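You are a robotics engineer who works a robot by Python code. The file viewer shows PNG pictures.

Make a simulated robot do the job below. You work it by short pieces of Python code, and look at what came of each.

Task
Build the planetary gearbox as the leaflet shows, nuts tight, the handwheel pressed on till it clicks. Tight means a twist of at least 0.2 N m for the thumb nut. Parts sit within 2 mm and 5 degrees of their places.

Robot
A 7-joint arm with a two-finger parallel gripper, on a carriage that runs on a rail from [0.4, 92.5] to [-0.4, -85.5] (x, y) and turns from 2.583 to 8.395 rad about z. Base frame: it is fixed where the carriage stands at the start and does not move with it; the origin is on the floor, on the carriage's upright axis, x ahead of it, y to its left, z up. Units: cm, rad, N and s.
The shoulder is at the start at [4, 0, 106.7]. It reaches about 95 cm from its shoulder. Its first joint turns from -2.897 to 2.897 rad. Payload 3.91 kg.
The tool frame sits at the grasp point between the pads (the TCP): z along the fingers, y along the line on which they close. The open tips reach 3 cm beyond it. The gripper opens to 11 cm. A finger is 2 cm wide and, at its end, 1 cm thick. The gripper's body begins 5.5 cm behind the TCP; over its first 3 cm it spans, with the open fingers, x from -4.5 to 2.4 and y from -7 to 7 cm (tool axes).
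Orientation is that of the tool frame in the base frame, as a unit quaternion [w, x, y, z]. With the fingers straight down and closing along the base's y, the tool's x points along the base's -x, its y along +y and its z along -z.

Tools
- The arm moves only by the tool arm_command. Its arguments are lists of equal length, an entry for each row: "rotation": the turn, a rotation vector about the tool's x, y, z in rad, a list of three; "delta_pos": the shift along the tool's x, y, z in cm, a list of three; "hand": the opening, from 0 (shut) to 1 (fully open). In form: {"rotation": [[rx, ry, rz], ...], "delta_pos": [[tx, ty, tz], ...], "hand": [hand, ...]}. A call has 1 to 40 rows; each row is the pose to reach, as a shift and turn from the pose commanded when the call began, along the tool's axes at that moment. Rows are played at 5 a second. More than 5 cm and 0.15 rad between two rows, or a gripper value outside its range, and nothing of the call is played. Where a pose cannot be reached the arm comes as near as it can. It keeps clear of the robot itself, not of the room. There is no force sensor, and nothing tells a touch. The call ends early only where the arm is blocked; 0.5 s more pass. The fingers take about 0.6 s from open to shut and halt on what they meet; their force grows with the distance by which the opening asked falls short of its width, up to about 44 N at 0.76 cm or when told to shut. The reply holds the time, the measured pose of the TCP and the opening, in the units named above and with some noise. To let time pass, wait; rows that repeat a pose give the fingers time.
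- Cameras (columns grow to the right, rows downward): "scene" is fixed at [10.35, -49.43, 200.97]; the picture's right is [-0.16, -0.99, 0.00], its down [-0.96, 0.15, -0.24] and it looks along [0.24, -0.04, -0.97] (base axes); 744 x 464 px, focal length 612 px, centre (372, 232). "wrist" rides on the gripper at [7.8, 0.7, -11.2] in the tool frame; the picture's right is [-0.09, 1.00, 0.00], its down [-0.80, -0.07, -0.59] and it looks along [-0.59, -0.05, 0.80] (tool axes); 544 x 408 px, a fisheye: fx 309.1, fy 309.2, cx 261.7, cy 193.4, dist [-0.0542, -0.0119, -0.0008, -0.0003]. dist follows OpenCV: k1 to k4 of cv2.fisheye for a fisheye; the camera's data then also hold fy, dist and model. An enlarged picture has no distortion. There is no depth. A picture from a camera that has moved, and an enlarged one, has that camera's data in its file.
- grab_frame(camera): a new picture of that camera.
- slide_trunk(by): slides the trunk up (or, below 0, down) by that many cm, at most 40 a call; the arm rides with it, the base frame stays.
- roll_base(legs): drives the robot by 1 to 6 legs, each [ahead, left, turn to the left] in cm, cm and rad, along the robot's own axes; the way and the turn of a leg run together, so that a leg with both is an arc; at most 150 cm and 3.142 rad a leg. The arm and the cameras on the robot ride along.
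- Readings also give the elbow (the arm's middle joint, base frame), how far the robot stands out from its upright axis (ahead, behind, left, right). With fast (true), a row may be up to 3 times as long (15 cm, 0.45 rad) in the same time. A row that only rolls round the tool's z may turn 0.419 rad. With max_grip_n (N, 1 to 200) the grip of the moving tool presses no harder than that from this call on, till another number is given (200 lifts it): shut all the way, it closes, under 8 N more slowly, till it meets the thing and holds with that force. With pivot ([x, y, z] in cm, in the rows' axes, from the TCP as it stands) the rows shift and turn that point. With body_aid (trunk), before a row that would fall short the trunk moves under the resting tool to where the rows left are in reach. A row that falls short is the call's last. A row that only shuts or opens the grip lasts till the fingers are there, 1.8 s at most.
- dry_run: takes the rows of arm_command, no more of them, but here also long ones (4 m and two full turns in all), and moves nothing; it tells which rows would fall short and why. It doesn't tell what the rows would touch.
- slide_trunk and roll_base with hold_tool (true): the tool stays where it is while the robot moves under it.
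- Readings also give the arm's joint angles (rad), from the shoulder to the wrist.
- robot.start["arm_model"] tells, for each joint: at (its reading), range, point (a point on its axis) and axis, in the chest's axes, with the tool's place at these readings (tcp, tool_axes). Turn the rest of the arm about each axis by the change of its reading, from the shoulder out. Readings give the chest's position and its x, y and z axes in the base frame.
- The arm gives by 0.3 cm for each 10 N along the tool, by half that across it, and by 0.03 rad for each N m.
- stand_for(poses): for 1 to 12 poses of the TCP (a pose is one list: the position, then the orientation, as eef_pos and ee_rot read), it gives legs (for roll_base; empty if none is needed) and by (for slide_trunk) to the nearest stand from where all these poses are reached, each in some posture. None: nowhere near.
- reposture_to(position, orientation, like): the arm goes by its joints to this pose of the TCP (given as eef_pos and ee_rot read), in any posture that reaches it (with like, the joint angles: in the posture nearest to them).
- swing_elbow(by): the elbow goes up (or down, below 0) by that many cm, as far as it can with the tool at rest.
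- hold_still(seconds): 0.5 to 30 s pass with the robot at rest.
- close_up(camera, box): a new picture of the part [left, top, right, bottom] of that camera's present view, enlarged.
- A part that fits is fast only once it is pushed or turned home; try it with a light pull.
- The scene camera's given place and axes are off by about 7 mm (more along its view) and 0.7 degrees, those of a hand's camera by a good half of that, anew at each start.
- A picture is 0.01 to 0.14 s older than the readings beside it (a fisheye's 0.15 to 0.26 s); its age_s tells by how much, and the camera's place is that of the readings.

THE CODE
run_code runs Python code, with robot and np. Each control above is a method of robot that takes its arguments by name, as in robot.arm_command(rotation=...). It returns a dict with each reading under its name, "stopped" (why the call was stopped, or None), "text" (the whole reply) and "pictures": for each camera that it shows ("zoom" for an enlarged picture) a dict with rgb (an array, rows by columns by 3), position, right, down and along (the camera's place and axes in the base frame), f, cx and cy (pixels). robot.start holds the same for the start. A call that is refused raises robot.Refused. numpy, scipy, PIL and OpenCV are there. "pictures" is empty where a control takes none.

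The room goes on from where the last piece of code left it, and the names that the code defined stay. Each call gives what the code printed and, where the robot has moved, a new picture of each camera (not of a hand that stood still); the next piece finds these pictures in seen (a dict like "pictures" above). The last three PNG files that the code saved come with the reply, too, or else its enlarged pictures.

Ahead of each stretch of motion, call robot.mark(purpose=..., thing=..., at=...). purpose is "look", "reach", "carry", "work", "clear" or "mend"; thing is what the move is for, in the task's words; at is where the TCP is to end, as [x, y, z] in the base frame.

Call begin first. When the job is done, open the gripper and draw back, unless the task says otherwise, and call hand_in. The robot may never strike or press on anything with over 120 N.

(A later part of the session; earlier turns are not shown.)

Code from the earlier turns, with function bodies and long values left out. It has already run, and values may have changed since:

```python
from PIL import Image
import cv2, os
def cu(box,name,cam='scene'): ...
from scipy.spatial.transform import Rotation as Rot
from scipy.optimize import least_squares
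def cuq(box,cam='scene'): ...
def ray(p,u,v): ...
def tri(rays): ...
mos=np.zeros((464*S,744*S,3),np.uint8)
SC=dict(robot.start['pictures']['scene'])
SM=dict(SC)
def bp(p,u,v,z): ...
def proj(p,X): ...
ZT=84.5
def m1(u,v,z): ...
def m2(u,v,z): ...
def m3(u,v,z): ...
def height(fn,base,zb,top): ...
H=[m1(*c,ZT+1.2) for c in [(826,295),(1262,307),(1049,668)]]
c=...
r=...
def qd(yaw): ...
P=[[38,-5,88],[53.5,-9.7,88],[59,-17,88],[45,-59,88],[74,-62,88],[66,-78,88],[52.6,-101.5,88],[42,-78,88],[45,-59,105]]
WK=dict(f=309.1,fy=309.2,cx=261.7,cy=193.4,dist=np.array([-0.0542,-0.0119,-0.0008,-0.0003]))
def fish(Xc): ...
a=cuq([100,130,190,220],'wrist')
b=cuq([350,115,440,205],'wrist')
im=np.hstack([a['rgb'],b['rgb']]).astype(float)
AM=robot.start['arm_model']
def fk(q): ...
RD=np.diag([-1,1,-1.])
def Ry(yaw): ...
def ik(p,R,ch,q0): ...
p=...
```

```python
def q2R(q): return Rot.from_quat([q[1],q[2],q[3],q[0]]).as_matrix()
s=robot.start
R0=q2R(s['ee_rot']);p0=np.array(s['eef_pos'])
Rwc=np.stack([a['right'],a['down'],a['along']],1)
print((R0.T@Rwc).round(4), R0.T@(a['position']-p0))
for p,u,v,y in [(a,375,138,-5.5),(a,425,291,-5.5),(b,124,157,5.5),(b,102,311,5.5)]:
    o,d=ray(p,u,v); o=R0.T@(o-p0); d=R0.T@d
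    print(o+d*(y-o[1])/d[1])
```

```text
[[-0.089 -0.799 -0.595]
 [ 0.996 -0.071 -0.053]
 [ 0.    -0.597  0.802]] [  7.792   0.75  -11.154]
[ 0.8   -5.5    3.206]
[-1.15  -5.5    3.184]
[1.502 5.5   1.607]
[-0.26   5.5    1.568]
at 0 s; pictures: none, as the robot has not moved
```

```python
from scipy.spatial.transform import Slerp
from scipy.interpolate import CubicSpline
class G: pass
st=G(); st.p=np.array([4.56,-42.54,114.65]); st.R=Ry(0); st.hand=1.0; st.last=robot.start
LOG=[]
def meas(r=None):
    r=r or st.last
    return np.array(r['eef_pos']),q2R(r['ee_rot'])
def yaw_of(R): 
    M=R@RD; return np.arctan2(M[1,0]-M[0,1],M[0,0]+M[1,1])
def report(r):
    st.last=r
    p,R=meas(r)
    e=Rot.from_matrix(R@st.R.T).as_rotvec()
    LOG.append(dict(p=p,R=R,pc=st.p.copy(),Rc=st.R.copy(),q=r['joint angles'],w=r['grip_width'],t=r['t']))
    print('t',r['t'],'pos',p,'err',p-st.p,'roterr',e.round(4).tolist(),'yaw %.2f'%np.degrees(yaw_of(R)),'w',r['grip_width'],'q',r['joint angles'],'stop',r['stopped'])
def send(poses,dry=False,**kw):
    # poses: list of (p,R,hand) absolute commanded
    rot=[Rot.from_matrix(st.R.T@R).as_rotvec().tolist() for p,R,h in poses]
    dp=[(st.R.T@(p-st.p)).tolist() for p,R,h in poses]
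    hd=[float(h) for p,R,h in poses]
    if dry:
        r=robot.dry_run(rotation=rot,delta_pos=dp,hand=hd); print(r['text']); return r
    r=robot.arm_command(rotation=rot,delta_pos=dp,hand=hd,**kw)
    st.p=np.array(poses[-1][0],float); st.R=poses[-1][1].copy(); st.hand=hd[-1]
    report(r)
    if r['stopped']: print(r['text'])
    return r
def plan(wps,v=4.0,w=0.13,rad=3.0,hand=None,hspan=(0,1),start=None):
    # wps: list of (p,R); corner-rounded polyline, eased speed, v cm per row
    p0,R0,h0=start or (st.p,st.R,st.hand)
    Ps=[p0]+[np.array(x[0],float) for x in wps]; Rs=[R0]+[x[1] for x in wps]
    dense=[];
    for i in range(len(Ps)-1):
        rv=Rot.from_matrix(Rs[i+1]@Rs[i].T).as_rotvec()
        L=max(np.linalg.norm(Ps[i+1]-Ps[i]),np.linalg.norm(rv)*v/w,1e-6)
        n=max(int(L/0.05),2)
        for t in np.arange(n)/n: dense.append(np.r_[Ps[i]+(Ps[i+1]-Ps[i])*t,i+t])
    dense.append(np.r_[Ps[-1],len(Ps)-1]); D=np.array(dense); N=len(D)
    k=int(rad/0.05); C=np.vstack([np.zeros(4),np.cumsum(D,0)]); idx=np.arange(N); kk=np.minimum(k,np.minimum(idx,N-1-idx))
    D=(C[idx+kk+1]-C[idx-kk])/(2*kk+1)[:,None]
    L=N*0.05
    n=max(1,int(np.ceil(L/v+ (1.5 if L>v*0.8 else 0))))
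    sp=np.minimum(1,np.minimum((np.arange(n)+1)/2.5,(n-np.arange(n))/2.5)); s=np.cumsum(sp)/sp.sum()
    while (np.diff(np.r_[0,s]).max()*L>v*1.1):
        n+=1; sp=np.minimum(1,np.minimum((np.arange(n)+1)/2.5,(n-np.arange(n))/2.5)); s=np.cumsum(sp)/sp.sum()
    sl=Slerp(np.arange(len(Rs)),Rot.from_matrix(np.array(Rs)))
    out=[]
    for t in s:
        d=D[min(N-1,int(round(t*(N-1))))]
        h=h0 if hand is None else h0+(hand-h0)*np.clip((t-hspan[0])/(hspan[1]-hspan[0]),0,1)
        out.append((d[:3].copy(),sl(np.clip(d[3],0,len(Rs)-1)).as_matrix(),h))
    out[-1]=(Ps[-1],Rs[-1],out[-1][2])
    return out
def go(wps,dry=False,kw={},**k): return send(plan(wps,**k),dry=dry,**kw)
VIEWS={}
def wmos(name,box=(60,0,470,250),S=4):
    # pinhole mosaic of the wrist view, f=309*S
    F=309.1*S; x0,x1,y0,y1=-0.8,0.8,-0.76,0.2
    W,H=int((x1-x0)*F),int((y1-y0)*F); cx,cy=-x0*F,-y0*F
    acc=np.zeros((H,W,3));ws=np.zeros((H,W))
    step=0.32
    for xx in np.arange(x0,x1-0.01,step):
        for yy in np.arange(y0,y1-0.01,step):
            g=np.array([[xx+i*step,yy+j*step,1] for i in(-.06,.5,1.06) for j in(-.06,.5,1.06)])
            uv=fish(g); bx=[max(0,uv[:,0].min()),max(0,uv[:,1].min()),min(544,uv[:,0].max()),min(408,uv[:,1].max())]
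            p=cuq(bx,'wrist'); k=F/p['f']
            M=np.array([[k,0,cx-0.5+k*(0.5-p['cx'])],[0,k,cy-0.5+k*(0.5-p['cy'])]])
            wt=np.minimum.outer(np.minimum(np.arange(544),543-np.arange(544)),np.minimum(np.arange(544),543-np.arange(544))).astype(np.float32)
            wt=cv2.warpAffine(wt**2,M,(W,H)); acc+=cv2.warpAffine(p['rgb'],M,(W,H),flags=cv2.INTER_CUBIC)*wt[...,None]; ws+=wt
    img=(acc/np.maximum(ws,1e-6)[...,None]).clip(0,255).astype(np.uint8)
    pm,Rm=meas()
    V=dict(rgb=img,f=F,cx=cx,cy=cy,p=pm,R=Rm,pc=st.p.copy(),Rc=st.R.copy(),w=st.last['grip_width'],rep=dict(position=p['position'],R=np.stack([p['right'],p['down'],p['along']],1)),li=len(LOG)-1)
    VIEWS[name]=V; return V
def show(img,name='v',g=0.8):
    Image.fromarray((255*(img/255.)**g).astype(np.uint8)).save(name+'.png')
robot.mark(purpose='reach',thing='brass washer',at=[38,-42,104])
go([([38,-42,104],Ry(0))],dry=True)
go([([38,-42,104],Ry(0))])
V=wmos('a0'); show(V['rgb'])
```

```text
every row is in reach
t 2.6 pos [ 38.02 -41.95 104.1 ] err [0.02 0.05 0.1 ] roterr [0.0, 0.004, 0.0] yaw 0.00 w 11.01 q [1.101, 0.49, 0.29, 1.604, -0.155, 1.072, -0.77] stop None
at 3 s; pictures: scene, wrist, v.png
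```

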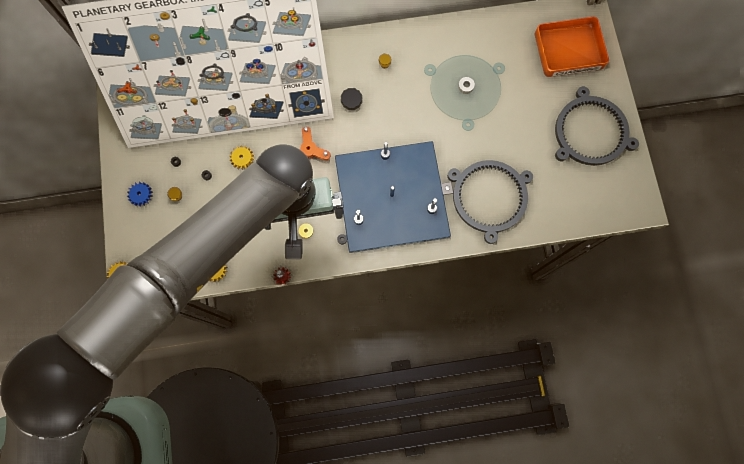

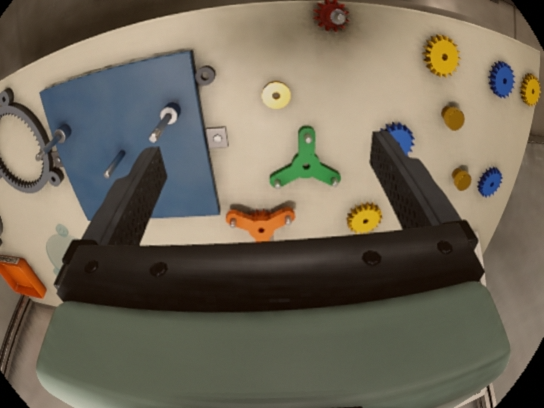

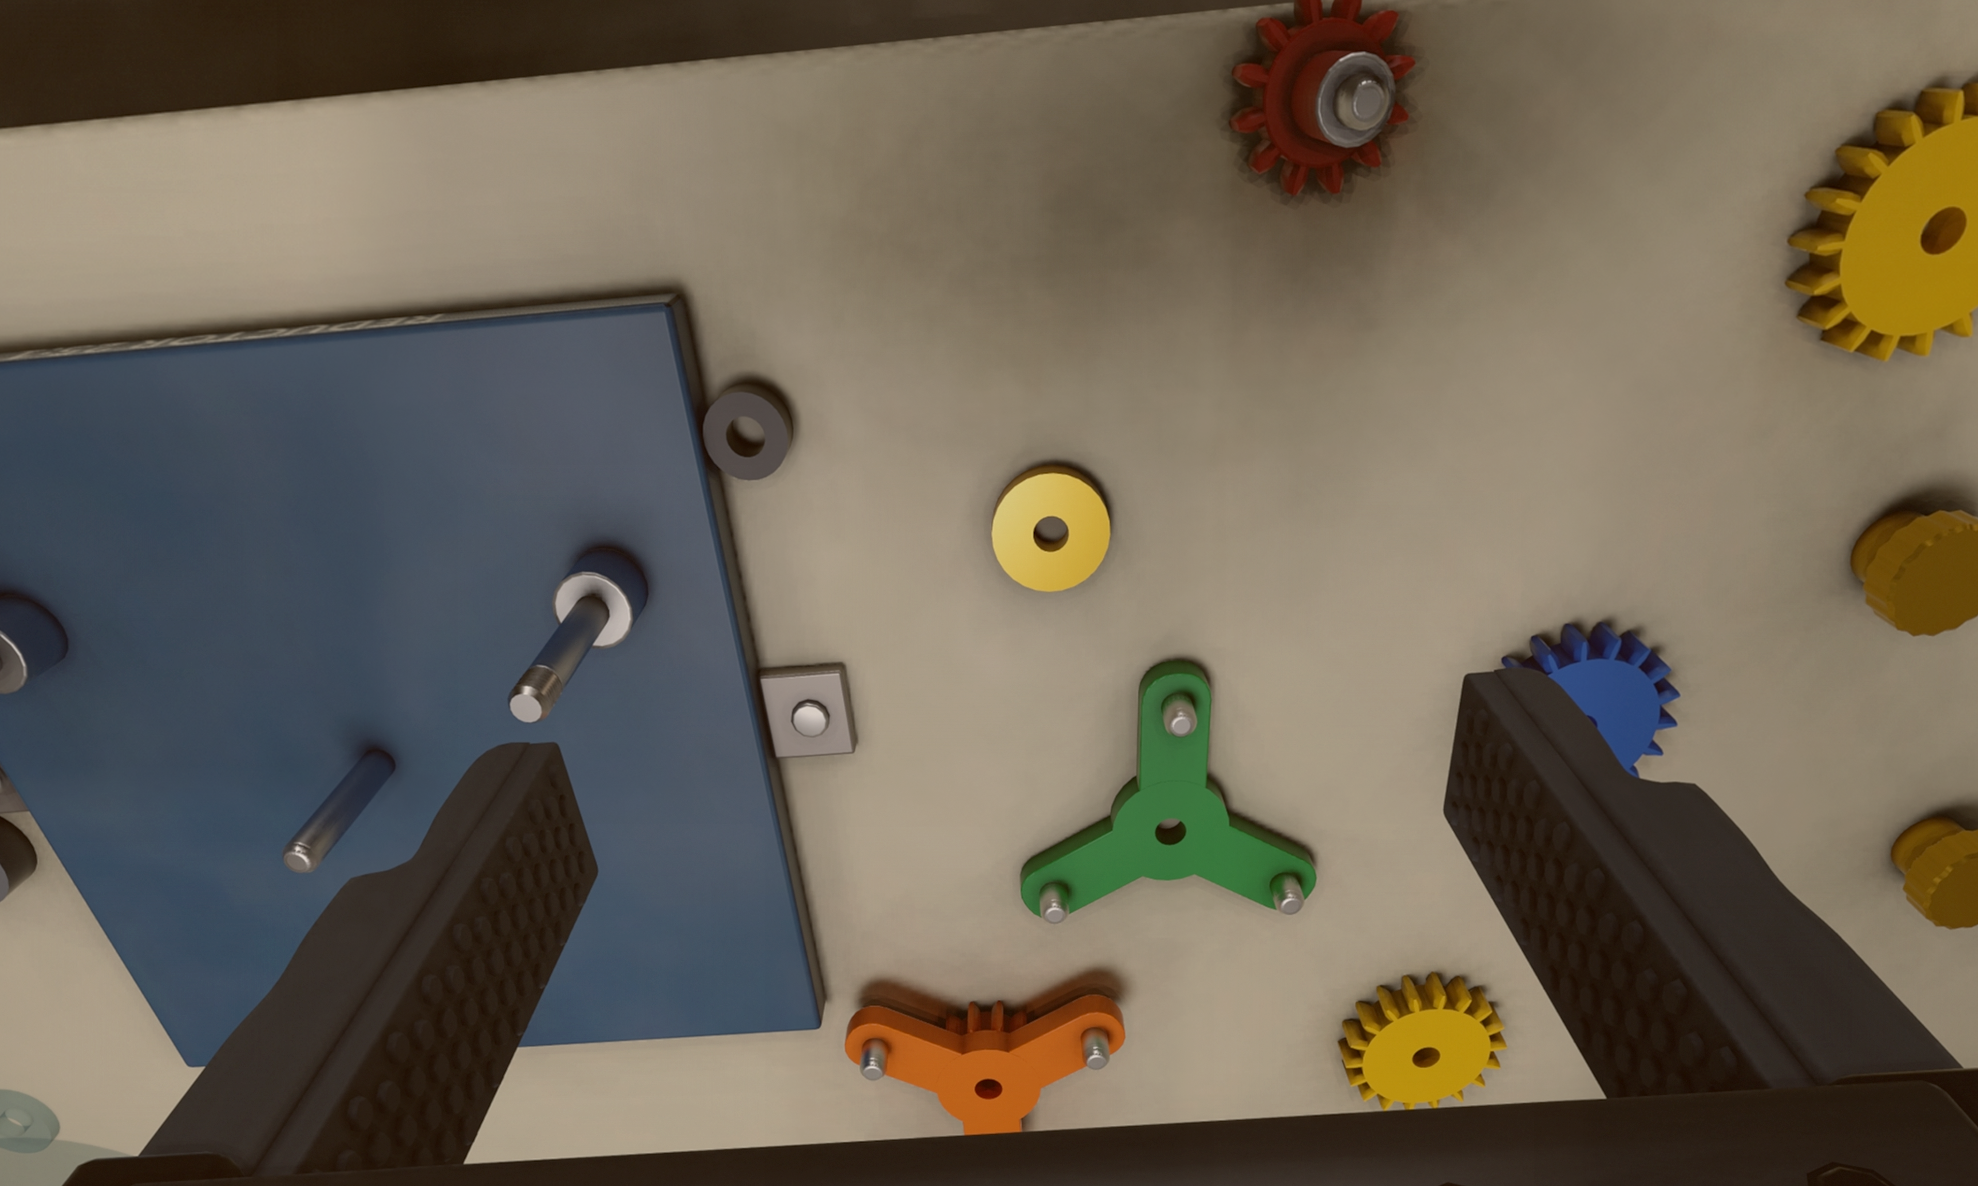

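```python
robot.mark(purpose='reach',thing='brass washer',at=[38,-42,104])
r=robot.roll_base(legs=[[-0.25,-55,0]],hold_tool=True)
print(r['text']); report(r)
V=wmos('a1'); show(V['rgb'])
```

```text
t: 13.9
eef_pos: [38.03, -41.41, 104.07]
ee_rot: [-0.001, 0.0, 1.0, 0.0]
grip_width: 11.01
joint angles: [0.428, 0.103, 0.829, 2.187, -0.098, 0.887, 0.461]
elbow: [10.87, -54.59, 144.25]
trunk travel left (down, up): [-51.3, 7.7]
robot x, y, heading: [-0.22, -54.82, -0.002]
stands out: [44.0, 20.9, 168.0, 52.1]
chest position: [-0.29, -54.33, 106.73]
chest axes: [[1.0, 0.0, 0.0001], [0.0, 1.0, -0.0002], [-0.0001, 0.0002, 1.0]]
t 13.9 pos [ 38.03 -41.41 104.07] err [0.03 0.59 0.07] roterr [0.0, 0.002, 0.0] yaw 0.00 w 11.01 q [0.428, 0.103, 0.829, 2.187, -0.098, 0.887, 0.461] stop None
at 14 s; pictures: scene, wrist, v.png
```

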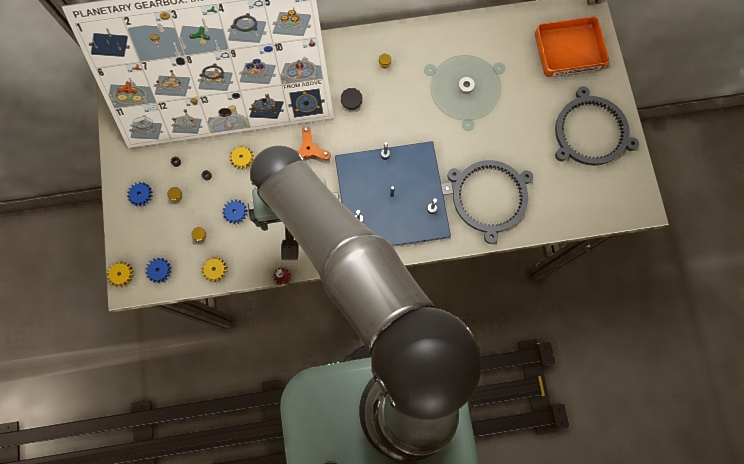

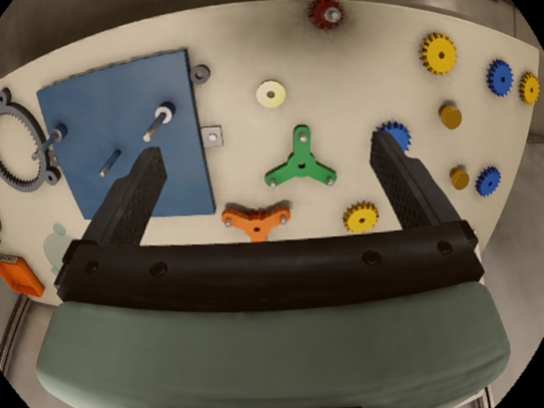

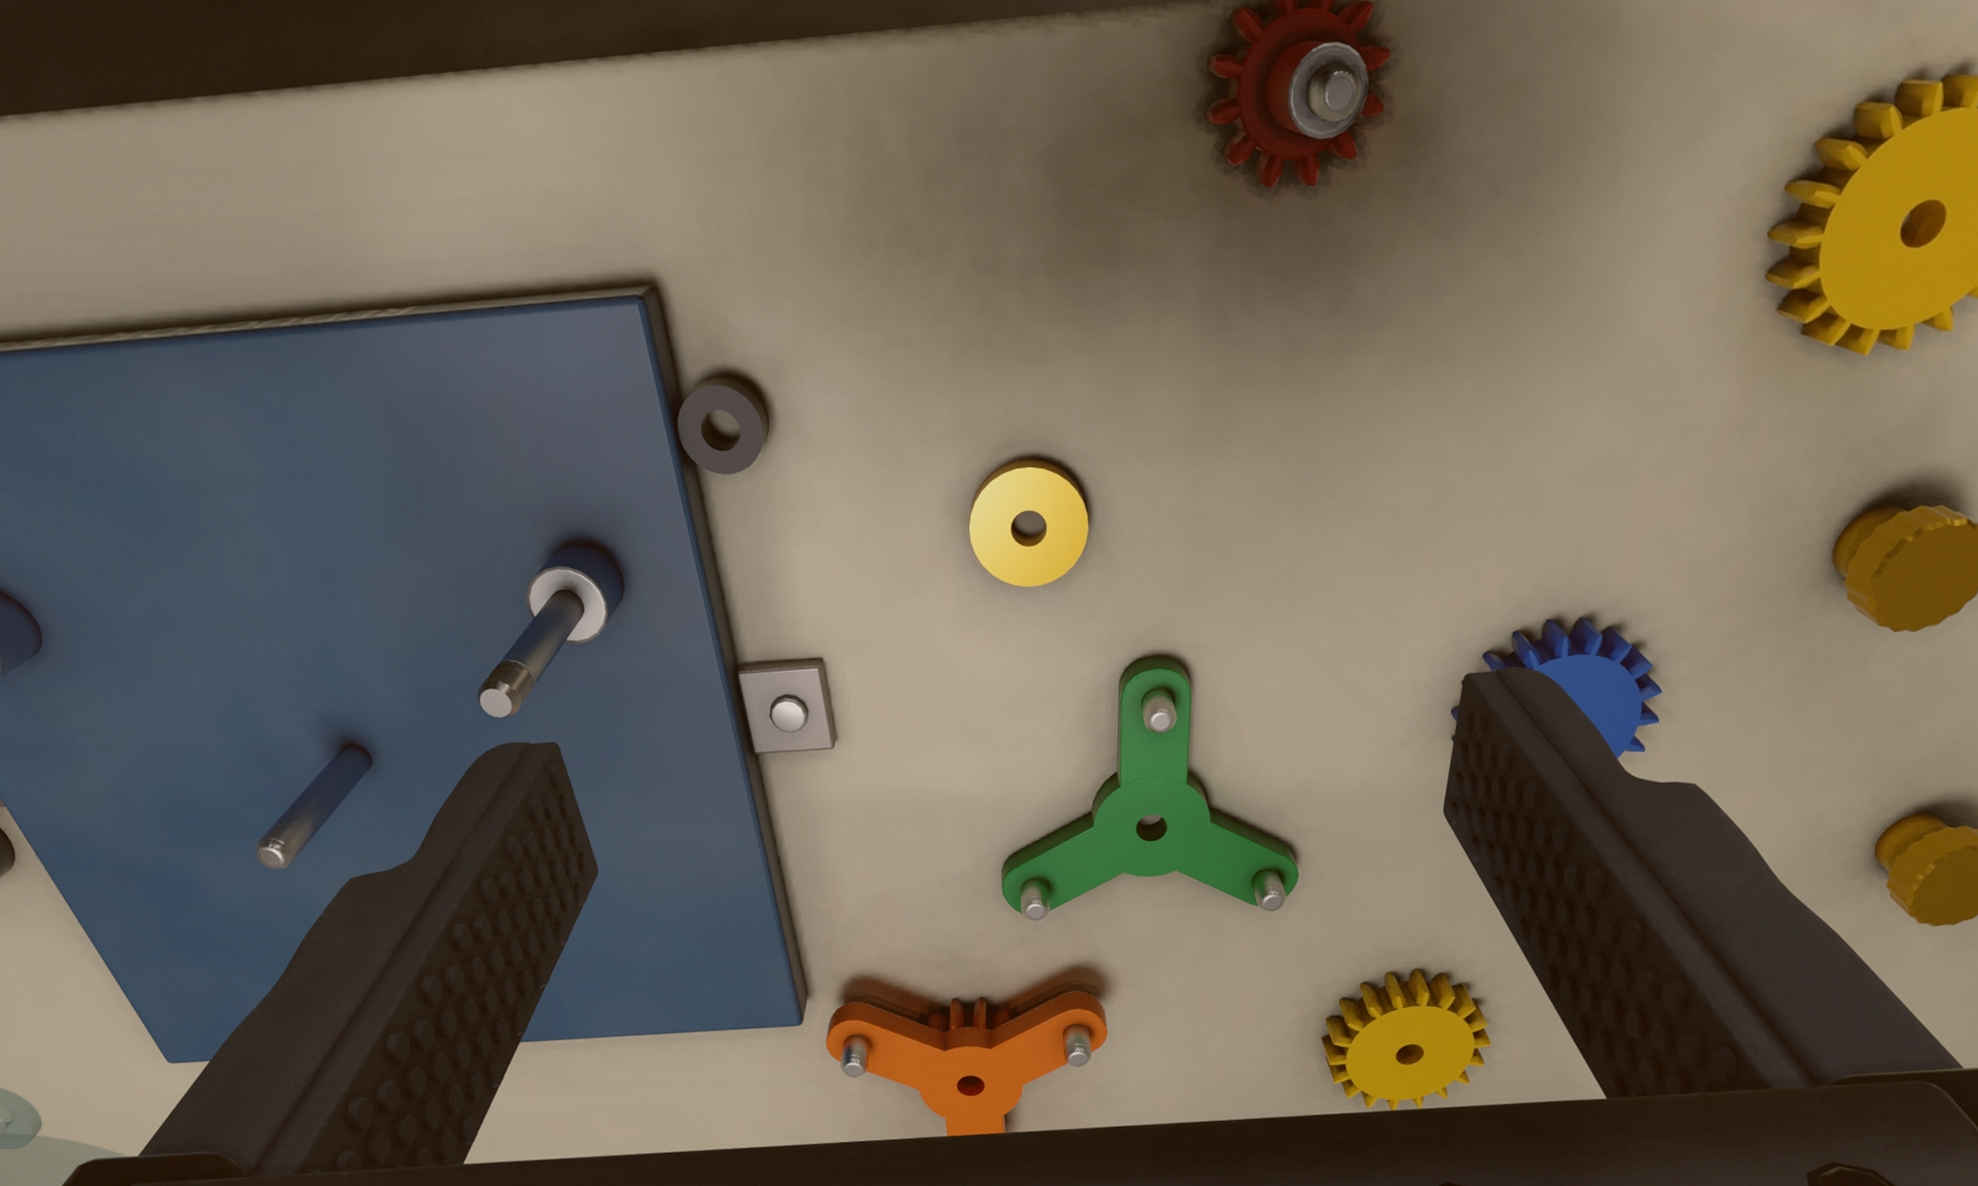

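```python
st.p=np.array([38.01,-41.43,104.0])
robot.mark(purpose='reach',thing='brass washer',at=[40.8,-41.3,93])
go([([40.8,-41.3,93],Ry(0))],hand=4.4/11)
V=wmos('a2'); show(V['rgb'])
```

```text
t 15.3 pos [ 40.75 -41.23  93.05] err [-0.05  0.07  0.05] roterr [0.0, 0.0, 0.0] yaw 0.00 w 4.4 q [0.227, 0.414, 0.656, 2.213, -0.429, 0.637, 0.742] stop None
at 15 s; pictures: scene, wrist, v.png
```

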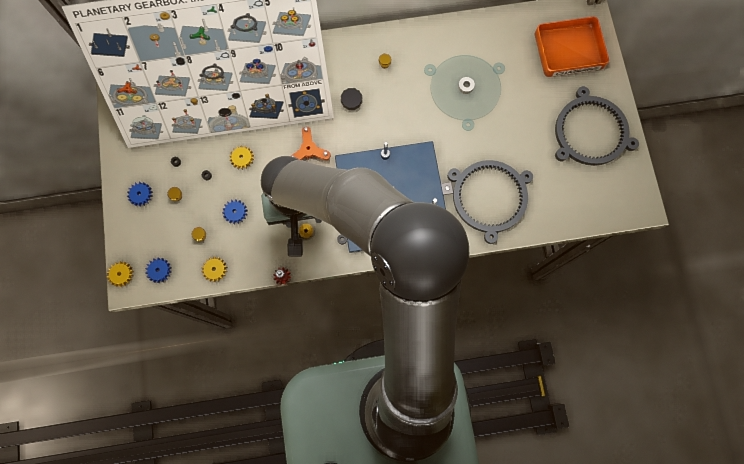

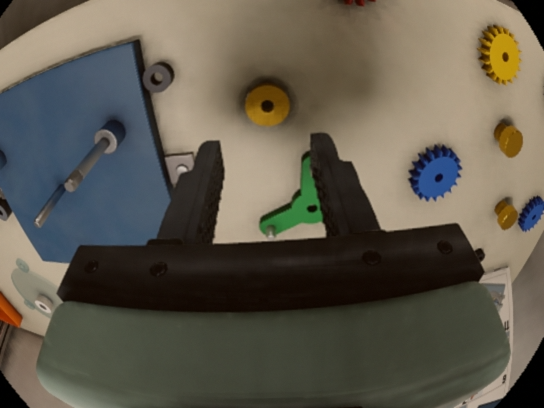

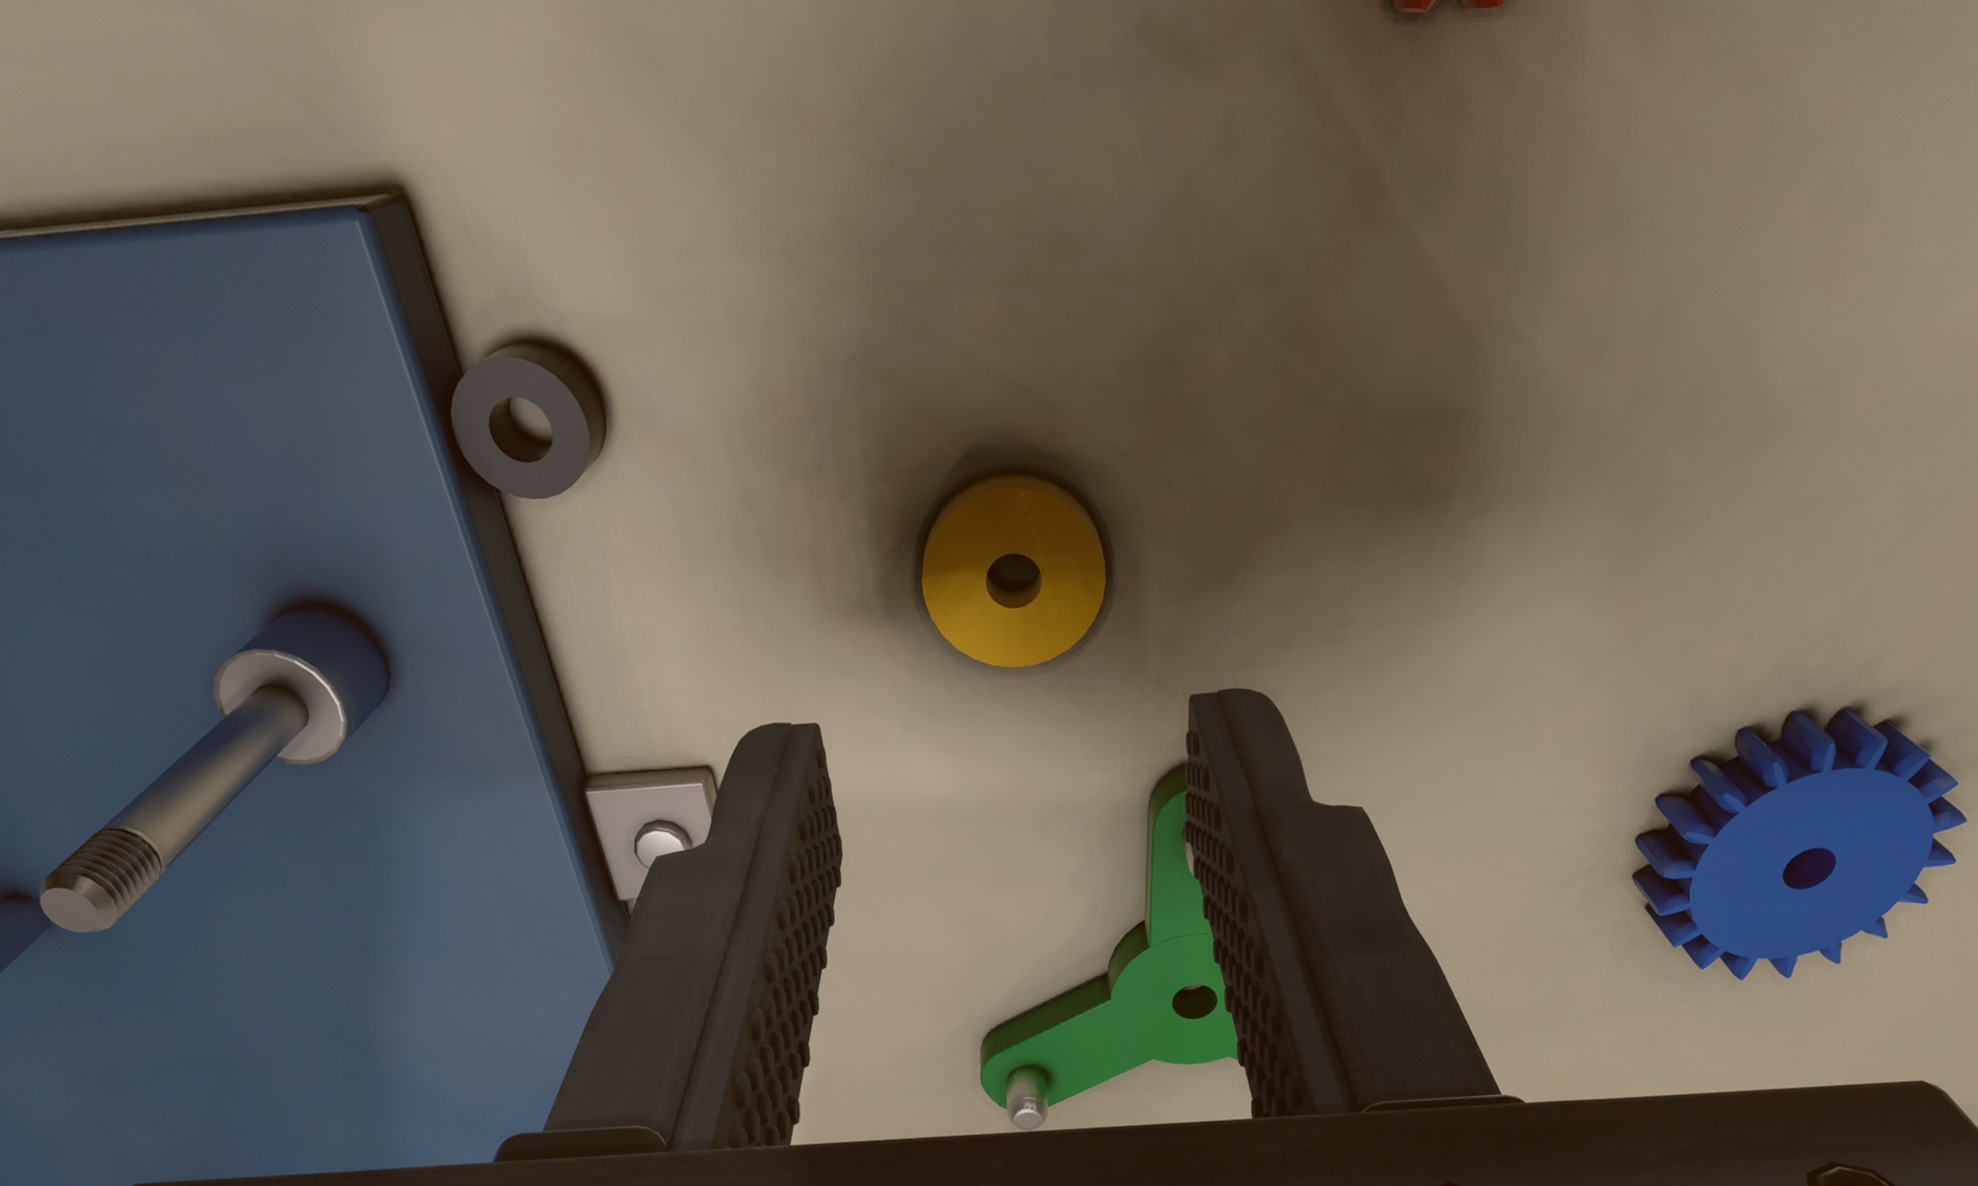

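```python
from scipy.ndimage import map_coordinates, gaussian_filter, gaussian_filter1d
HE0_R=Rot.from_matrix(np.array([[-0.089,-0.799,-0.595],[0.996,-0.071,-0.053],[0,-0.597,0.802]])).as_matrix()
HE0_t=np.array([7.79,0.75,-11.15])
HE=dict(R=HE0_R.copy(),t=HE0_t.copy())
def campose(V):
    if 'cam' in V: return V['cam']
    return V['p']+V['R']@HE['t'],V['R']@HE['R']
def vproj(V,X,cam=None):
    o,R=cam or campose(V); Y=(np.atleast_2d(X)-o)@R
    return np.stack([V['cx']+V['f']*Y[:,0]/Y[:,2],V['cy']+V['f']*Y[:,1]/Y[:,2]],1)
def vbp(V,uv,z,cam=None):
    o,R=cam or campose(V); uv=np.atleast_2d(uv).astype(float)
    d=np.stack([(uv[:,0]-V['cx'])/V['f'],(uv[:,1]-V['cy'])/V['f'],np.ones(len(uv))],1)@R.T
    return o+d*((z-o[2])/d[:,2])[:,None]
def samp(V,X,cam=None):
    uv=vproj(V,X.reshape(-1,3),cam)
    m=cv2.remap(V['rgb'],(uv[:,0]-.5).astype(np.float32).reshape(X.shape[:2]),(uv[:,1]-.5).astype(np.float32).reshape(X.shape[:2]),cv2.INTER_LINEAR)
    return m.astype(float)
def circ(V,C,r,rng=0.1,arcs=None,sign=0,fixr=False,it=3,cam=None):
    C=np.array(C,float)
    th=np.radians(np.arange(0,360,3.)) if arcs is None else np.radians(np.concatenate([np.arange(a,b,2.) for a,b in arcs]))
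    for k in range(it):
        rr=r+np.linspace(-rng,rng,61)
        X=np.stack([C[0]+np.outer(np.cos(th),rr),C[1]+np.outer(np.sin(th),rr),np.full((len(th),61),C[2])],-1)
        I=np.log(samp(V,X,cam)+25)
        g=gaussian_filter1d(I,0.012/(rng/30),axis=1,order=1,mode='nearest')
        m=np.linalg.norm(g,axis=2) if sign==0 else sign*g.sum(2)
        j=np.argmax(m[:,2:-2],1)+2; w=np.maximum(m[np.arange(len(th)),j],0); w=np.sqrt(np.minimum(w/np.median(w),1))
        Pn=X[np.arange(len(th)),j,:2]
        f=lambda x:w*(np.hypot(Pn[:,0]-x[0],Pn[:,1]-x[1])-(r if fixr else x[2]))
        s=least_squares(f,[C[0],C[1],r],loss='cauchy',f_scale=0.008)
        C[:2]=s.x[:2]; r=r if fixr else s.x[2]; rng=max(rng*0.6,0.05)
    return C,r,np.median(np.abs(s.fun)),Pn
SC_R0=Rot.from_matrix(np.stack([SC['right'],SC['down'],SC['along']],1)).as_matrix(); SC_t0=np.array(SC['position'])
VIEWS['S0']=dict(rgb=mos,f=3674.3,cx=372*6,cy=232*6,cam=(SC_t0,SC_R0),scene=True)
o1=np.array([1900,750]);o2=np.array([580,700]);o3=np.array([1950,250])
FE={ # name:(height,radius)
'w':(.6,.42),'s3':(1,.45),'g':(.6,.42),'o':(1.8,.42),'y1':(1,.42),'y2':(1,.42),'y3':(1,.42),'b1':(1,.42),'b2':(1,.42),'b3':(1,.42),'s1':(1,.45),'s2':(1,.45),
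'gp0':(1.8,0),'gp1':(1.8,0),'gp2':(1.8,0),'op0':(3,0),'op1':(3,0),'op2':(3,0),'red':(4.5,0),'stA':(7.6,.28),'stB':(7.6,.28),'stC':(7.6,.28),'ax':(6,.25),'boltB':(.6,0),
'r1a':(1.2,.43),'r1b':(1.2,.43),'r1c':(1.2,.43),'r2a':(1.2,.43),'r2b':(1.2,.43),'r2c':(1.2,.43),'cov':(2,.76)}
RAW={'S0':{**{k:np.array(v)+o2 for k,v in dict(w=(1256,683),s3=(1472,733),g=(1136,451),o=(1270,188),y1=(867,238),y2=(702,913),y3=(134,942),b1=(826,566),b2=(365,919),b3=(253,460),s1=(472,266),s2=(657,348),gp0=(1143,553),gp1=(1028,400),gp2=(1225,376),op0=(1254,72),op1=(1175,244),op2=(1372,218),red=(1095,936)).items()},
**{k:np.array(v)+o1 for k,v in dict(stA=(416,110),stB=(248,520),stC=(710,452),ax=(456,377),boltB=(114,477),r1a=(826,295),r1b=(1262,307),r1c=(1049,668)).items()},
**{k:np.array(v)+o3 for k,v in dict(r2a=(1551,300),r2b=(1848,609),r2c=(1427,670),cov=(850,255)).items()}},
'a0':dict(w=(1051,534),s3=(745,436),g=(1170,831),o=(988,1089),y1=(1426,1057),y2=(1943,231),gp0=(1181,723),gp1=(1290,902),gp2=(1054,913),op1=(1097,1059),op2=(872,1070),red=(1367,101),stB=(526,707),ax=(297,860),boltB=(810,719)),
'a1':dict(w=(1028,528),s3=(720,430),g=(1151,827),o=(970,1085),y1=(1410,1054),y2=(1923,224),gp0=(1161,719),gp1=(1272,899),gp2=(1035,909),op1=(1079,1056),op2=(853,1066),red=(1337,92),stB=(495,702),ax=(271,855),boltB=(788,714)),
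'a2':dict(w=(1013,581),s3=(520,429),g=(1194,1001),gp2=(1027,1118),b1=(1809,868),stB=(71,909),boltB=(660,846))}
OBS={}
def addobs(vn,raw,verbose=True):
    V=VIEWS[vn]; OBS.setdefault(vn,{})
    for k,uv in raw.items():
        h,r=FE[k]; uv=np.array(uv,float)+0.5
        if r>0:
            C,rr,e,_=circ(V,vbp(V,uv,ZT+h)[0],r,0.08)
            u2=vproj(V,C)[0]
            if verbose: print(vn,k,u2-uv,'r %.3f e %.4f'%(rr,e))
            OBS[vn][k]=(u2,0.4) if e<0.012 and np.linalg.norm(u2-uv)<4 else (uv,1.0)
        else: OBS[vn][k]=(uv,1.0)
for vn in RAW: addobs(vn,RAW[vn])
```

```text
S0 w [-0.824  0.142] r 0.413 e 0.0035
S0 s3 [-0.021  0.277] r 0.432 e 0.0031
S0 g [-0.367  0.458] r 0.422 e 0.0034
S0 o [-0.098  0.013] r 0.415 e 0.0040
S0 y1 [-0.188  0.742] r 0.418 e 0.0043
S0 y2 [-0.036 -0.181] r 0.418 e 0.0042
S0 y3 [ 0.506 -0.148] r 0.416 e 0.0034
S0 b1 [-0.064 -0.45 ] r 0.416 e 0.0045
S0 b2 [-0.558 -0.454] r 0.417 e 0.0033
S0 b3 [-0.455 -0.738] r 0.418 e 0.0035
S0 s1 [-1.266 -0.493] r 0.433 e 0.0051
S0 s2 [-1.227 -0.433] r 0.434 e 0.0046
S0 stA [-0.706  0.109] r 0.306 e 0.0048
S0 stB [0.307 0.093] r 0.313 e 0.0049
S0 stC [-0.4   -0.983] r 0.314 e 0.0032
S0 ax [-1.021 -0.355] r 0.248 e 0.0076
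S0 r1a [-0.36   0.091] r 0.426 e 0.0033
S0 r1b [-0.482  0.37 ] r 0.428 e 0.0026
S0 r1c [0.207 0.335] r 0.428 e 0.0033
S0 r2a [0.399 0.765] r 0.428 e 0.0058
S0 r2b [-0.441 -0.318] r 0.428 e 0.0040
S0 r2c [0.114 0.56 ] r 0.428 e 0.0045
S0 cov [ 0.16  -0.251] r 0.743 e 0.0046
a0 w [-0.456 -0.404] r 0.431 e 0.0017
a0 s3 [0.174 0.526] r 0.443 e 0.0017
a0 g [0.098 0.349] r 0.436 e 0.0033
a0 o [ 0.057 -0.316] r 0.434 e 0.0034
a0 y1 [-0.18  0.23] r 0.430 e 0.0047
a0 y2 [ 0.075 -0.492] r 0.435 e 0.0017
a0 stB [-0.67   0.765] r 0.320 e 0.0017
a0 ax [0.981 0.988] r 0.270 e 0.0085
a1 w [0.411 0.144] r 0.430 e 0.0017
a1 s3 [0.243 0.116] r 0.443 e 0.0023
a1 g [0.088 0.525] r 0.435 e 0.0033
a1 o [0.247 0.503] r 0.435 e 0.0035
a1 y1 [-0.6    0.188] r 0.431 e 0.0052
a1 y2 [-0.161 -0.523] r 0.436 e 0.0016
a1 stB [0.344 0.723] r 0.320 e 0.0016
a1 ax [0.459 1.525] r 0.272 e 0.0096
a2 w [ 0.288 -0.11 ] r 0.441 e 0.0016
a2 s3 [0.488 0.859] r 0.447 e 0.0017
a2 g [0.231 0.456] r 0.445 e 0.0016
a2 b1 [-0.244  0.438] r 0.443 e 0.0016
a2 stB [-1.512  1.069] r 0.327 e 0.0019
at 15 s; pictures: none, as the robot has not moved
```

```python
FING=[('L',0,11.01,(556.5,744)),('L',0,4.4,(818.5,725)),('R',0,11.01,(1466.5,675)),('R',0,4.4,(1190.5,696)),('L',1,11.01,(597.5,872)),('R',1,11.01,(1444.5,810))]
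PT={}
def BA(same=[['y1','y2','y3','b1','b2','b3'],['gp0','gp1','gp2'],['op0','op1','op2'],['stA','stB','stC'],['s1','s2','s3'],['r1a','r1b','r1c','r2a','r2b','r2c']],verbose=True):
    names=sorted({k for v in OBS.values() for k in v}); wv=[v for v in OBS if not VIEWS[v].get('scene')]
    P0=[]
    for k in names:
        if k in PT: P0.append(PT[k])
        else:
            vn=[v for v in OBS if k in OBS[v]][0]; P0.append(vbp(VIEWS[vn],OBS[vn][k][0],ZT+FE[k][0])[0])
    x0=np.r_[np.zeros(12),1,-1,2.5,0.05,np.zeros(6*len(wv)),np.ravel(P0)]
    n0=16+6*len(wv)
    def unpack(x):
        heR=Rot.from_rotvec(x[3:6]).as_matrix()@HE0_R; het=HE0_t+x[:3]
        cams={v:(SC_t0+x[6:9],Rot.from_rotvec(x[9:12]).as_matrix()@SC_R0) for v in OBS if VIEWS[v].get('scene')}
        for i,v in enumerate(wv):
            d=x[16+6*i:22+6*i]; V=VIEWS[v]; R=Rot.from_rotvec(d[3:]).as_matrix()@V['R']
            cams[v]=(V['p']+d[:3]+R@het,R@heR)
        return het,heR,cams,dict(zip(names,x[n0:].reshape(-1,3)))
    def f(x,dbg=False):
        het,heR,cams,pts=unpack(x); res=[x[:3]/0.4,x[3:6]/0.007,x[6:9]/0.7,x[9:12]/0.012,[(x[12]+x[13])/0.02,(x[15]-.05)/0.05]]
        for i,v in enumerate(wv):
            d=x[16+6*i:22+6*i]; res+=[d[:3]/0.03,d[3:]/0.0012]
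        for v in OBS:
            ks=list(OBS[v]); 
            if not ks: continue
            e=vproj(VIEWS[v],np.array([pts[k] for k in ks]),cams[v])-np.array([OBS[v][k][0] for k in ks])
            res.append((e/np.array([OBS[v][k][1] for k in ks])[:,None]).ravel())
            if dbg: print(v,'rms %.2f'%np.sqrt((e**2).mean()),[(k,ee.round(1).tolist()) for k,ee in zip(ks,e) if np.linalg.norm(ee)>1.5])
        for g in same:
            z=np.array([pts[k][2] for k in g if k in pts]); res.append((z-z.mean())/0.005)
        for s,far,w,uv in FING:
            X=np.array([x[12+far],(w/2+x[15])*(1 if s=='R' else -1),x[14]])
            e=vproj(VIEWS['a0'],X,(het,heR))[0]-uv; res.append(e/1.5)
            if dbg: print(s,far,w,e)
        return np.concatenate(res)
    s=least_squares(f,x0,loss='soft_l1',f_scale=2.0,x_scale='jac')
    het,heR,cams,pts=unpack(s.x); HE.update(t=het,R=heR); PT.update(pts)
    for v in cams: VIEWS[v]['cam']=cams[v]
    cov=np.linalg.inv(s.jac.T@s.jac); sd=np.sqrt(np.diag(cov))
    f(s.x,verbose)
    print('HE',s.x[:6].round(4).tolist(),sd[:6].round(4).tolist());print('SC',s.x[6:12],sd[6:12]);print('finger',s.x[12:16],sd[12:16])
    if verbose:
        for i,v in enumerate(wv): print(v,s.x[16+6*i:22+6*i].round(4).tolist())
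        for i,k in enumerate(names): print(k,pts[k],sd[n0+3*i:n0+3*i+3])
    return s
s=BA()
```

```text
S0 rms 0.30 []
a0 rms 0.34 []
a1 rms 0.32 []
a2 rms 0.55 [('boltB', [1.0, 1.5])]
L 0 11.01 [0.246 0.743]
L 0 4.4 [-0.713 -0.363]
R 0 11.01 [-0.112 -0.319]
R 0 4.4 [-1.253  0.026]
L 1 11.01 [ 0.655 -1.01 ]
R 1 11.01 [1.29  0.929]
HE [-0.145, -0.2194, 0.4076, 0.0067, 0.0059, -0.0014] [0.0493, 0.0507, 0.4449, 0.0027, 0.0023, 0.002]
SC [-0.027  0.3    1.433 -0.     0.01  -0.004] [0.367 0.38  0.549 0.003 0.003 0.002]
finger [ 0.946 -0.945  3.12   0.083] [0.015 0.015 0.451 0.022]
a0 [-0.1098, -0.014, 0.0035, 0.0004, 0.0005, -0.0002]
a1 [0.016, -0.0169, -0.0359, -0.0005, -0.0006, 0.0004]
a2 [0.0475, 0.0336, 0.0282, -0.0003, 0.0002, -0.0002]
ax [ 44.189 -58.821  90.898] [0.08  0.075 0.465]
b1 [ 46.06  -27.662  85.729] [0.084 0.072 0.472]
b2 [ 36.748 -11.735  85.729] [0.083 0.126 0.472]
b3 [52.738 -9.341 85.729] [0.12  0.141 0.472]
boltB [ 44.268 -47.606  85.261] [0.088 0.055 0.476]
cov [ 86.559 -89.443  41.057] [1981647.442 1047850.586 4193875.334]
g [ 48.396 -38.198  85.472] [0.089 0.049 0.47 ]
gp0 [ 44.587 -38.043  86.538] [0.079 0.046 0.472]
gp1 [ 50.333 -35.008  86.538] [0.102 0.059 0.472]
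gp2 [ 50.152 -41.543  86.538] [0.102 0.049 0.472]
o [ 56.323 -43.94   86.867] [0.118 0.058 0.472]
op0 [ 60.074 -44.025  87.885] [0.137 0.071 0.473]
op1 [ 54.473 -40.595  87.885] [0.117 0.055 0.473]
op2 [ 54.342 -47.171  87.885] [0.116 0.06  0.473]
r1a [ 46.295 -71.794  86.605] [28803.759 18148.292 92723.581]
r1b [ 43.556 -85.96   86.605] [26610.502 29491.169 92723.581]
r1c [ 32.677 -76.499  86.605] [17899.411 21915.665 92723.581]
r2a [  59.498 -101.442   86.605] [39376.295 41888.604 92723.581]
r2b [  46.969 -108.568   86.605] [29343.397 47593.989 92723.581]
r2c [ 47.09  -94.123  86.605] [29440.605 36027.793 92723.581]
red [ 31.739 -35.264  89.31 ] [0.053 0.065 0.517]
s1 [ 58.422 -17.013  85.544] [0.134 0.124 0.467]
s2 [ 54.538 -22.855  85.544] [0.117 0.099 0.467]
s3 [ 37.102 -47.785  85.544] [0.061 0.045 0.467]
stA [ 52.57  -58.92   92.673] [0.103 0.08  0.459]
stB [ 40.089 -51.58   92.673] [0.061 0.047 0.459]
stC [ 39.989 -66.071  92.673] [0.077 0.099 0.459]
w [ 39.959 -41.016  85.311] [0.077 0.038 0.48 ]
y1 [ 57.155 -30.281  85.729] [0.122 0.074 0.472]
y2 [ 35.19  -22.452  85.729] [0.066 0.086 0.472]
y3 [37.178 -4.395 85.729] [0.094 0.155 0.472]
at 15 s; pictures: none, as the robot has not moved
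```

```python
ZT=84.8
def BA(verbose=True,extra=None):
    same=[['y1','y2','y3','b1','b2','b3'],['gp0','gp1','gp2'],['op0','op1','op2'],['stA','stB','stC'],['s1','s2','s3'],['r1a','r1b','r1c','r2a','r2b','r2c']]
    tris=[(['gp0','gp1','gp2'],3.75),(['op0','op1','op2'],3.75),(['stA','stB','stC'],None)]
    names=sorted({k for v in OBS.values() for k in v}); wv=[v for v in OBS if not VIEWS[v].get('scene')]
    P0=[]
    for k in names:
        if k in PT and abs(PT[k][2]-ZT-FE[k][0])<1: P0.append(PT[k])
        else:
            vn=[v for v in OBS if k in OBS[v]][0]; P0.append(vbp(VIEWS[vn],OBS[vn][k][0],ZT+FE[k][0])[0])
    x0=np.r_[np.zeros(12),1,-1,3,0.05,np.zeros(6*len(wv)),np.ravel(P0)]
    n0=16+6*len(wv); zpri=np.array([ZT+FE[k][0] for k in names])
    def unpack(x):
        heR=Rot.from_rotvec(x[3:6]).as_matrix()@HE0_R; het=HE0_t+x[:3]
        cams={v:(SC_t0+x[6:9],Rot.from_rotvec(x[9:12]).as_matrix()@SC_R0) for v in OBS if VIEWS[v].get('scene')}
        dR=Rot.from_rotvec(x[16:n0].reshape(-1,6)[:,3:]).as_matrix()
        for i,v in enumerate(wv):
            d=x[16+6*i:22+6*i]; V=VIEWS[v]; R=dR[i]@V['R']
            cams[v]=(V['p']+d[:3]+R@het,R@heR)
        return het,heR,cams,dict(zip(names,x[n0:].reshape(-1,3)))
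    def f(x,dbg=False):
        het,heR,cams,pts=unpack(x); res=[x[:3]/0.4,x[3:6]/0.007,x[6:9]/0.7,x[9:12]/0.012,[(x[12]+x[13])/0.02,(x[15]-.05)/0.05,(x[14]-3)/0.01],(x[n0+2::3]-zpri)/2]
        for i,v in enumerate(wv):
            d=x[16+6*i:22+6*i]; res+=[d[:3]/0.04,d[3:]/0.0012]
        for v in OBS:
            ks=list(OBS[v]); 
            if not ks: continue
            e=vproj(VIEWS[v],np.array([pts[k] for k in ks]),cams[v])-np.array([OBS[v][k][0] for k in ks])
            res.append((e/np.array([OBS[v][k][1] for k in ks])[:,None]).ravel())
            if dbg: print(v,'rms %.2f'%np.sqrt((e**2).mean()),[(k,ee.round(1).tolist()) for k,ee in zip(ks,e) if np.linalg.norm(ee)>1.5])
        for g in same:
            z=np.array([pts[k][2] for k in g if k in pts]); res.append((z-z.mean())/0.005)
        for g,r in tris:
            d=np.array([np.linalg.norm(pts[g[i]]-pts[g[i-1]]) for i in range(3)])/3**.5
            res.append((d-(r or d.mean()))/0.004)
        res.append((pts['ax'][:2]-np.mean([pts[k][:2] for k in['stA','stB','stC']],0))/0.01)
        if extra: res.append(extra(pts))
        for s,far,w,uv in FING:
            X=np.array([x[12+far],(w/2+x[15])*(1 if s=='R' else -1),x[14]])
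            e=vproj(VIEWS['a0'],X,(het,heR))[0]-uv; res.append(e/1.5)
        return np.concatenate(res)
    s=least_squares(f,x0,loss='soft_l1',f_scale=2.0,x_scale='jac')
    het,heR,cams,pts=unpack(s.x); HE.update(t=het,R=heR); PT.update(pts)
    for v in cams: VIEWS[v]['cam']=cams[v]
    cov=np.linalg.inv(s.jac.T@s.jac); sd=np.sqrt(np.diag(cov))
    f(s.x,verbose)
    print('HE',s.x[:6].round(4).tolist(),sd[:6].round(4).tolist());print('SC',s.x[6:12],sd[6:12]);print('finger',s.x[12:16],sd[12:16])
    if verbose:
        for i,v in enumerate(wv): print(v,s.x[16+6*i:22+6*i].round(4).tolist())
        for i,k in enumerate(names): print(k,pts[k],sd[n0+3*i:n0+3*i+3])
    return s
s=BA()
def overlay(V,circles=[],pts=[],lines=[],box=None,scale=2,name='o',g=0.7,cam=None,save=True):
    allp=[]
    th=np.linspace(0,2*np.pi,90)
    cs=[vproj(V,np.stack([c[0]+r*np.cos(th),c[1]+r*np.sin(th),c[2]+0*th],1),cam) for c,r in circles]+[vproj(V,np.array(l),cam) for l in lines]
    ps=vproj(V,np.array(pts),cam) if len(pts) else np.zeros((0,2))
    if box is None:
        A=np.vstack(cs+[ps]); box=[A[:,0].min()-40,A[:,1].min()-40,A[:,0].max()+40,A[:,1].max()+40]
    H,W=V['rgb'].shape[:2]; b=[int(max(0,box[0])),int(max(0,box[1])),int(min(W,box[2])),int(min(H,box[3]))]
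    im=V['rgb'][b[1]:b[3],b[0]:b[2]]; im=(255*(im/255.)**g).astype(np.uint8)
    im=cv2.resize(im,None,fx=scale,fy=scale,interpolation=cv2.INTER_CUBIC)
    cols=[(255,0,255),(0,255,255),(255,255,255),(255,60,60),(60,255,60),(255,255,0)]
    for i,c in enumerate(cs):
        q=((c-b[:2])*scale-0.5)
        if i<len(circles):
            for p in q[::2]: cv2.circle(im,tuple((p*16).astype(int).tolist()),14,cols[i%6],-1,cv2.LINE_AA,4)
        else: cv2.polylines(im,[(q*16).astype(np.int32)],False,cols[i%6],1,cv2.LINE_AA,4)
    for p in ((ps-b[:2])*scale-0.5): cv2.circle(im,tuple((p*16).astype(int).tolist()),28,(255,0,0),-1,cv2.LINE_AA,4)
    if save: Image.fromarray(im).save(name+'.png')
    return im
def zscan(V,xy,r,z0,z1,arcs,cam=None):
    th=np.radians(np.concatenate([np.arange(a,b,2.) for a,b in arcs])); zs=np.arange(z0,z1,0.01)
    X=np.stack([np.repeat((xy[0]+r*np.cos(th))[:,None],len(zs),1),np.repeat((xy[1]+r*np.sin(th))[:,None],len(zs),1),np.repeat(zs[None],len(th),0)],-1)
    I=np.log(samp(V,X,cam)+25); g=np.linalg.norm(gaussian_filter1d(I,1.5,axis=1,order=1,mode='nearest').mean(0),axis=1)
    pk=[i for i in range(1,len(zs)-1) if g[i]>g[i-1] and g[i]>=g[i+1] and g[i]>0.25*g.max()]
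    return [(round(zs[i],2),round(g[i],3)) for i in pk]
V=VIEWS['a2']
for k,r in [('w',.42),('w',1.4),('s3',.43),('s3',.92),('g',.42),('b1',.42)]: print(k,circ(V,PT[k],r,0.06,arcs=[(-100,100)] if r>1 else None)[:3])
print('w hole',zscan(V,PT['w'],.425,84.3,85.6,[(-40,40)]))
print('s3 hole',zscan(V,PT['s3'],.435,84.3,85.8,[(-70,-10)]))
print('g hole',zscan(VIEWS['a1'],PT['g'],.425,84.3,85.8,[(-10,30)]))
print('stud shoulder',zscan(V,PT['stB'],.9,85.5,88,[(110,170)]),zscan(V,PT['stB'],.4,90.5,93,[(110,170)]))
```

```text
S0 rms 0.25 []
a0 rms 0.45 [('gp1', [0.5, 1.4])]
a1 rms 0.45 [('gp0', [-1.5, -0.3])]
a2 rms 0.58 [('boltB', [1.0, 1.5])]
HE [-0.1254, -0.2783, 0.3045, 0.0035, 0.0043, -0.0028] [0.0455, 0.0475, 0.0657, 0.0025, 0.002, 0.002]
SC [-0.055  0.095  0.783  0.002  0.008 -0.003] [0.294 0.349 0.257 0.003 0.003 0.002]
finger [ 0.946 -0.946  3.     0.08 ] [0.014 0.014 0.01  0.021]
a0 [-0.1044, -0.0211, -0.0212, 0.0005, 0.0004, -0.0002]
a1 [0.0224, -0.0296, -0.0591, -0.0004, -0.0006, 0.0004]
a2 [0.0495, 0.0598, 0.1011, -0.0003, 0.0003, -0.0003]
ax [ 44.146 -58.677  91.099] [0.068 0.057 0.098]
b1 [ 45.952 -27.723  86.11 ] [0.069 0.057 0.107]
b2 [ 36.698 -11.925  86.11 ] [0.082 0.088 0.107]
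b3 [52.576 -9.519 86.11 ] [0.098 0.098 0.107]
boltB [ 44.203 -47.511  85.573] [0.076 0.054 0.133]
cov [ 64.886 -77.734  86.8  ] [0.956 0.507 2.   ]
g [ 48.287 -38.171  85.819] [0.068 0.05  0.105]
gp0 [ 44.494 -38.043  86.89 ] [0.062 0.047 0.097]
gp1 [ 50.228 -34.996  86.889] [0.064 0.051 0.096]
gp2 [ 50.004 -41.488  86.891] [0.063 0.051 0.096]
o [ 56.164 -43.863  87.19 ] [0.079 0.059 0.105]
op0 [ 59.874 -43.936  88.214] [0.08  0.065 0.107]
op1 [ 54.322 -40.565  88.214] [0.08  0.057 0.107]
op2 [ 54.179 -47.06   88.214] [0.082 0.057 0.107]
r1a [ 46.51  -71.682  86.   ] [0.267 0.178 0.817]
r1b [ 43.777 -85.835  86.   ] [0.257 0.282 0.817]
r1c [ 32.893 -76.393  86.   ] [0.182 0.21  0.817]
r2a [  59.727 -101.287   86.   ] [0.376 0.405 0.817]
r2b [  47.2   -108.402   86.   ] [0.297 0.456 0.817]
r2c [ 47.315 -93.985  86.   ] [0.286 0.344 0.817]
red [ 31.75  -35.287  89.579] [0.054 0.061 0.223]
s1 [ 58.257 -17.108  85.849] [0.1   0.097 0.107]
s2 [ 54.397 -22.919  85.849] [0.088 0.08  0.107]
s3 [ 37.09  -47.697  85.849] [0.057 0.044 0.107]
stA [ 52.443 -58.74   92.921] [0.077 0.063 0.091]
stB [ 40.044 -51.476  92.921] [0.057 0.043 0.091]
stC [ 39.953 -65.846  92.921] [0.074 0.068 0.091]
w [ 39.918 -40.978  85.639] [0.07  0.041 0.15 ]
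y1 [ 56.97  -30.304  86.109] [0.086 0.065 0.107]
y2 [ 35.161 -22.569  86.11 ] [0.065 0.064 0.107]
y3 [37.12  -4.635 86.11 ] [0.093 0.106 0.107]
w (array([ 39.917, -40.982,  85.639]), np.float64(0.4227033072055165), np.float64(0.0016032466451368923))
w (array([ 39.915, -40.982,  85.639]), np.float64(1.396291822169884), np.float64(0.001729270157762273))
s3 (array([ 37.093, -47.697,  85.849]), np.float64(0.4342087165912507), np.float64(0.0016263192680676108))
s3 (array([ 37.092, -47.7  ,  85.849]), np.float64(0.9486116843460749), np.float64(0.001676204082048576))
g (array([ 48.284, -38.169,  85.819]), np.float64(0.42048302802457665), np.float64(0.0015888499261237185))
b1 (array([ 45.952, -27.723,  86.11 ]), np.float64(0.4201063406935608), np.float64(0.0015499925265665682))
w hole [(np.float64(84.51), np.float64(0.009)), (np.float64(84.96), np.float64(0.028)), (np.float64(85.12), np.float64(0.019)), (np.float64(85.54), np.float64(0.014)), (np.float64(85.58), np.float64(0.02))]
s3 hole [(np.float64(84.67), np.float64(0.049)), (np.float64(84.71), np.float64(0.05))]
g hole [(np.float64(84.45), np.float64(0.036)), (np.float64(84.95), np.float64(0.137)), (np.float64(85.77), np.float64(0.06))]
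stud shoulder [(np.float64(86.17), np.float64(0.036)), (np.float64(87.88), np.float64(0.123)), (np.float64(87.97), np.float64(0.132))] [(np.float64(91.83), np.float64(0.303)), (np.float64(91.88), np.float64(0.125)), (np.float64(92.01), np.float64(0.106)), (np.float64(92.13), np.float64(0.113)), (np.float64(92.26), np.float64(0.108)), (np.float64(92.38), np.float64(0.119)), (np.float64(92.51), np.float64(0.131)), (np.float64(92.63), np.float64(0.156)), (np.float64(92.68), np.float64(0.093)), (np.float64(92.76), np.float64(0.195))]
at 15 s; pictures: none, as the robot has not moved
```

```python
ZT=84.97
robot.mark(purpose='reach',thing='brass washer',at=[39.92,-40.98,88.15])
go([([39.93,-41.0,90.5],Ry(0)),([39.93,-41.0,88.15],Ry(0))],v=2.0,rad=1)
V=wmos('a3'); show(V['rgb'])
```

```text
t 16.6 pos [ 39.94 -40.92  88.18] err [0.01 0.08 0.03] roterr [-0.002, -0.004, -0.002] yaw -0.11 w 4.4 q [0.115, 0.504, 0.543, 2.253, -0.545, 0.51, 0.857] stop None
at 17 s; pictures: scene, wrist, v.png
```

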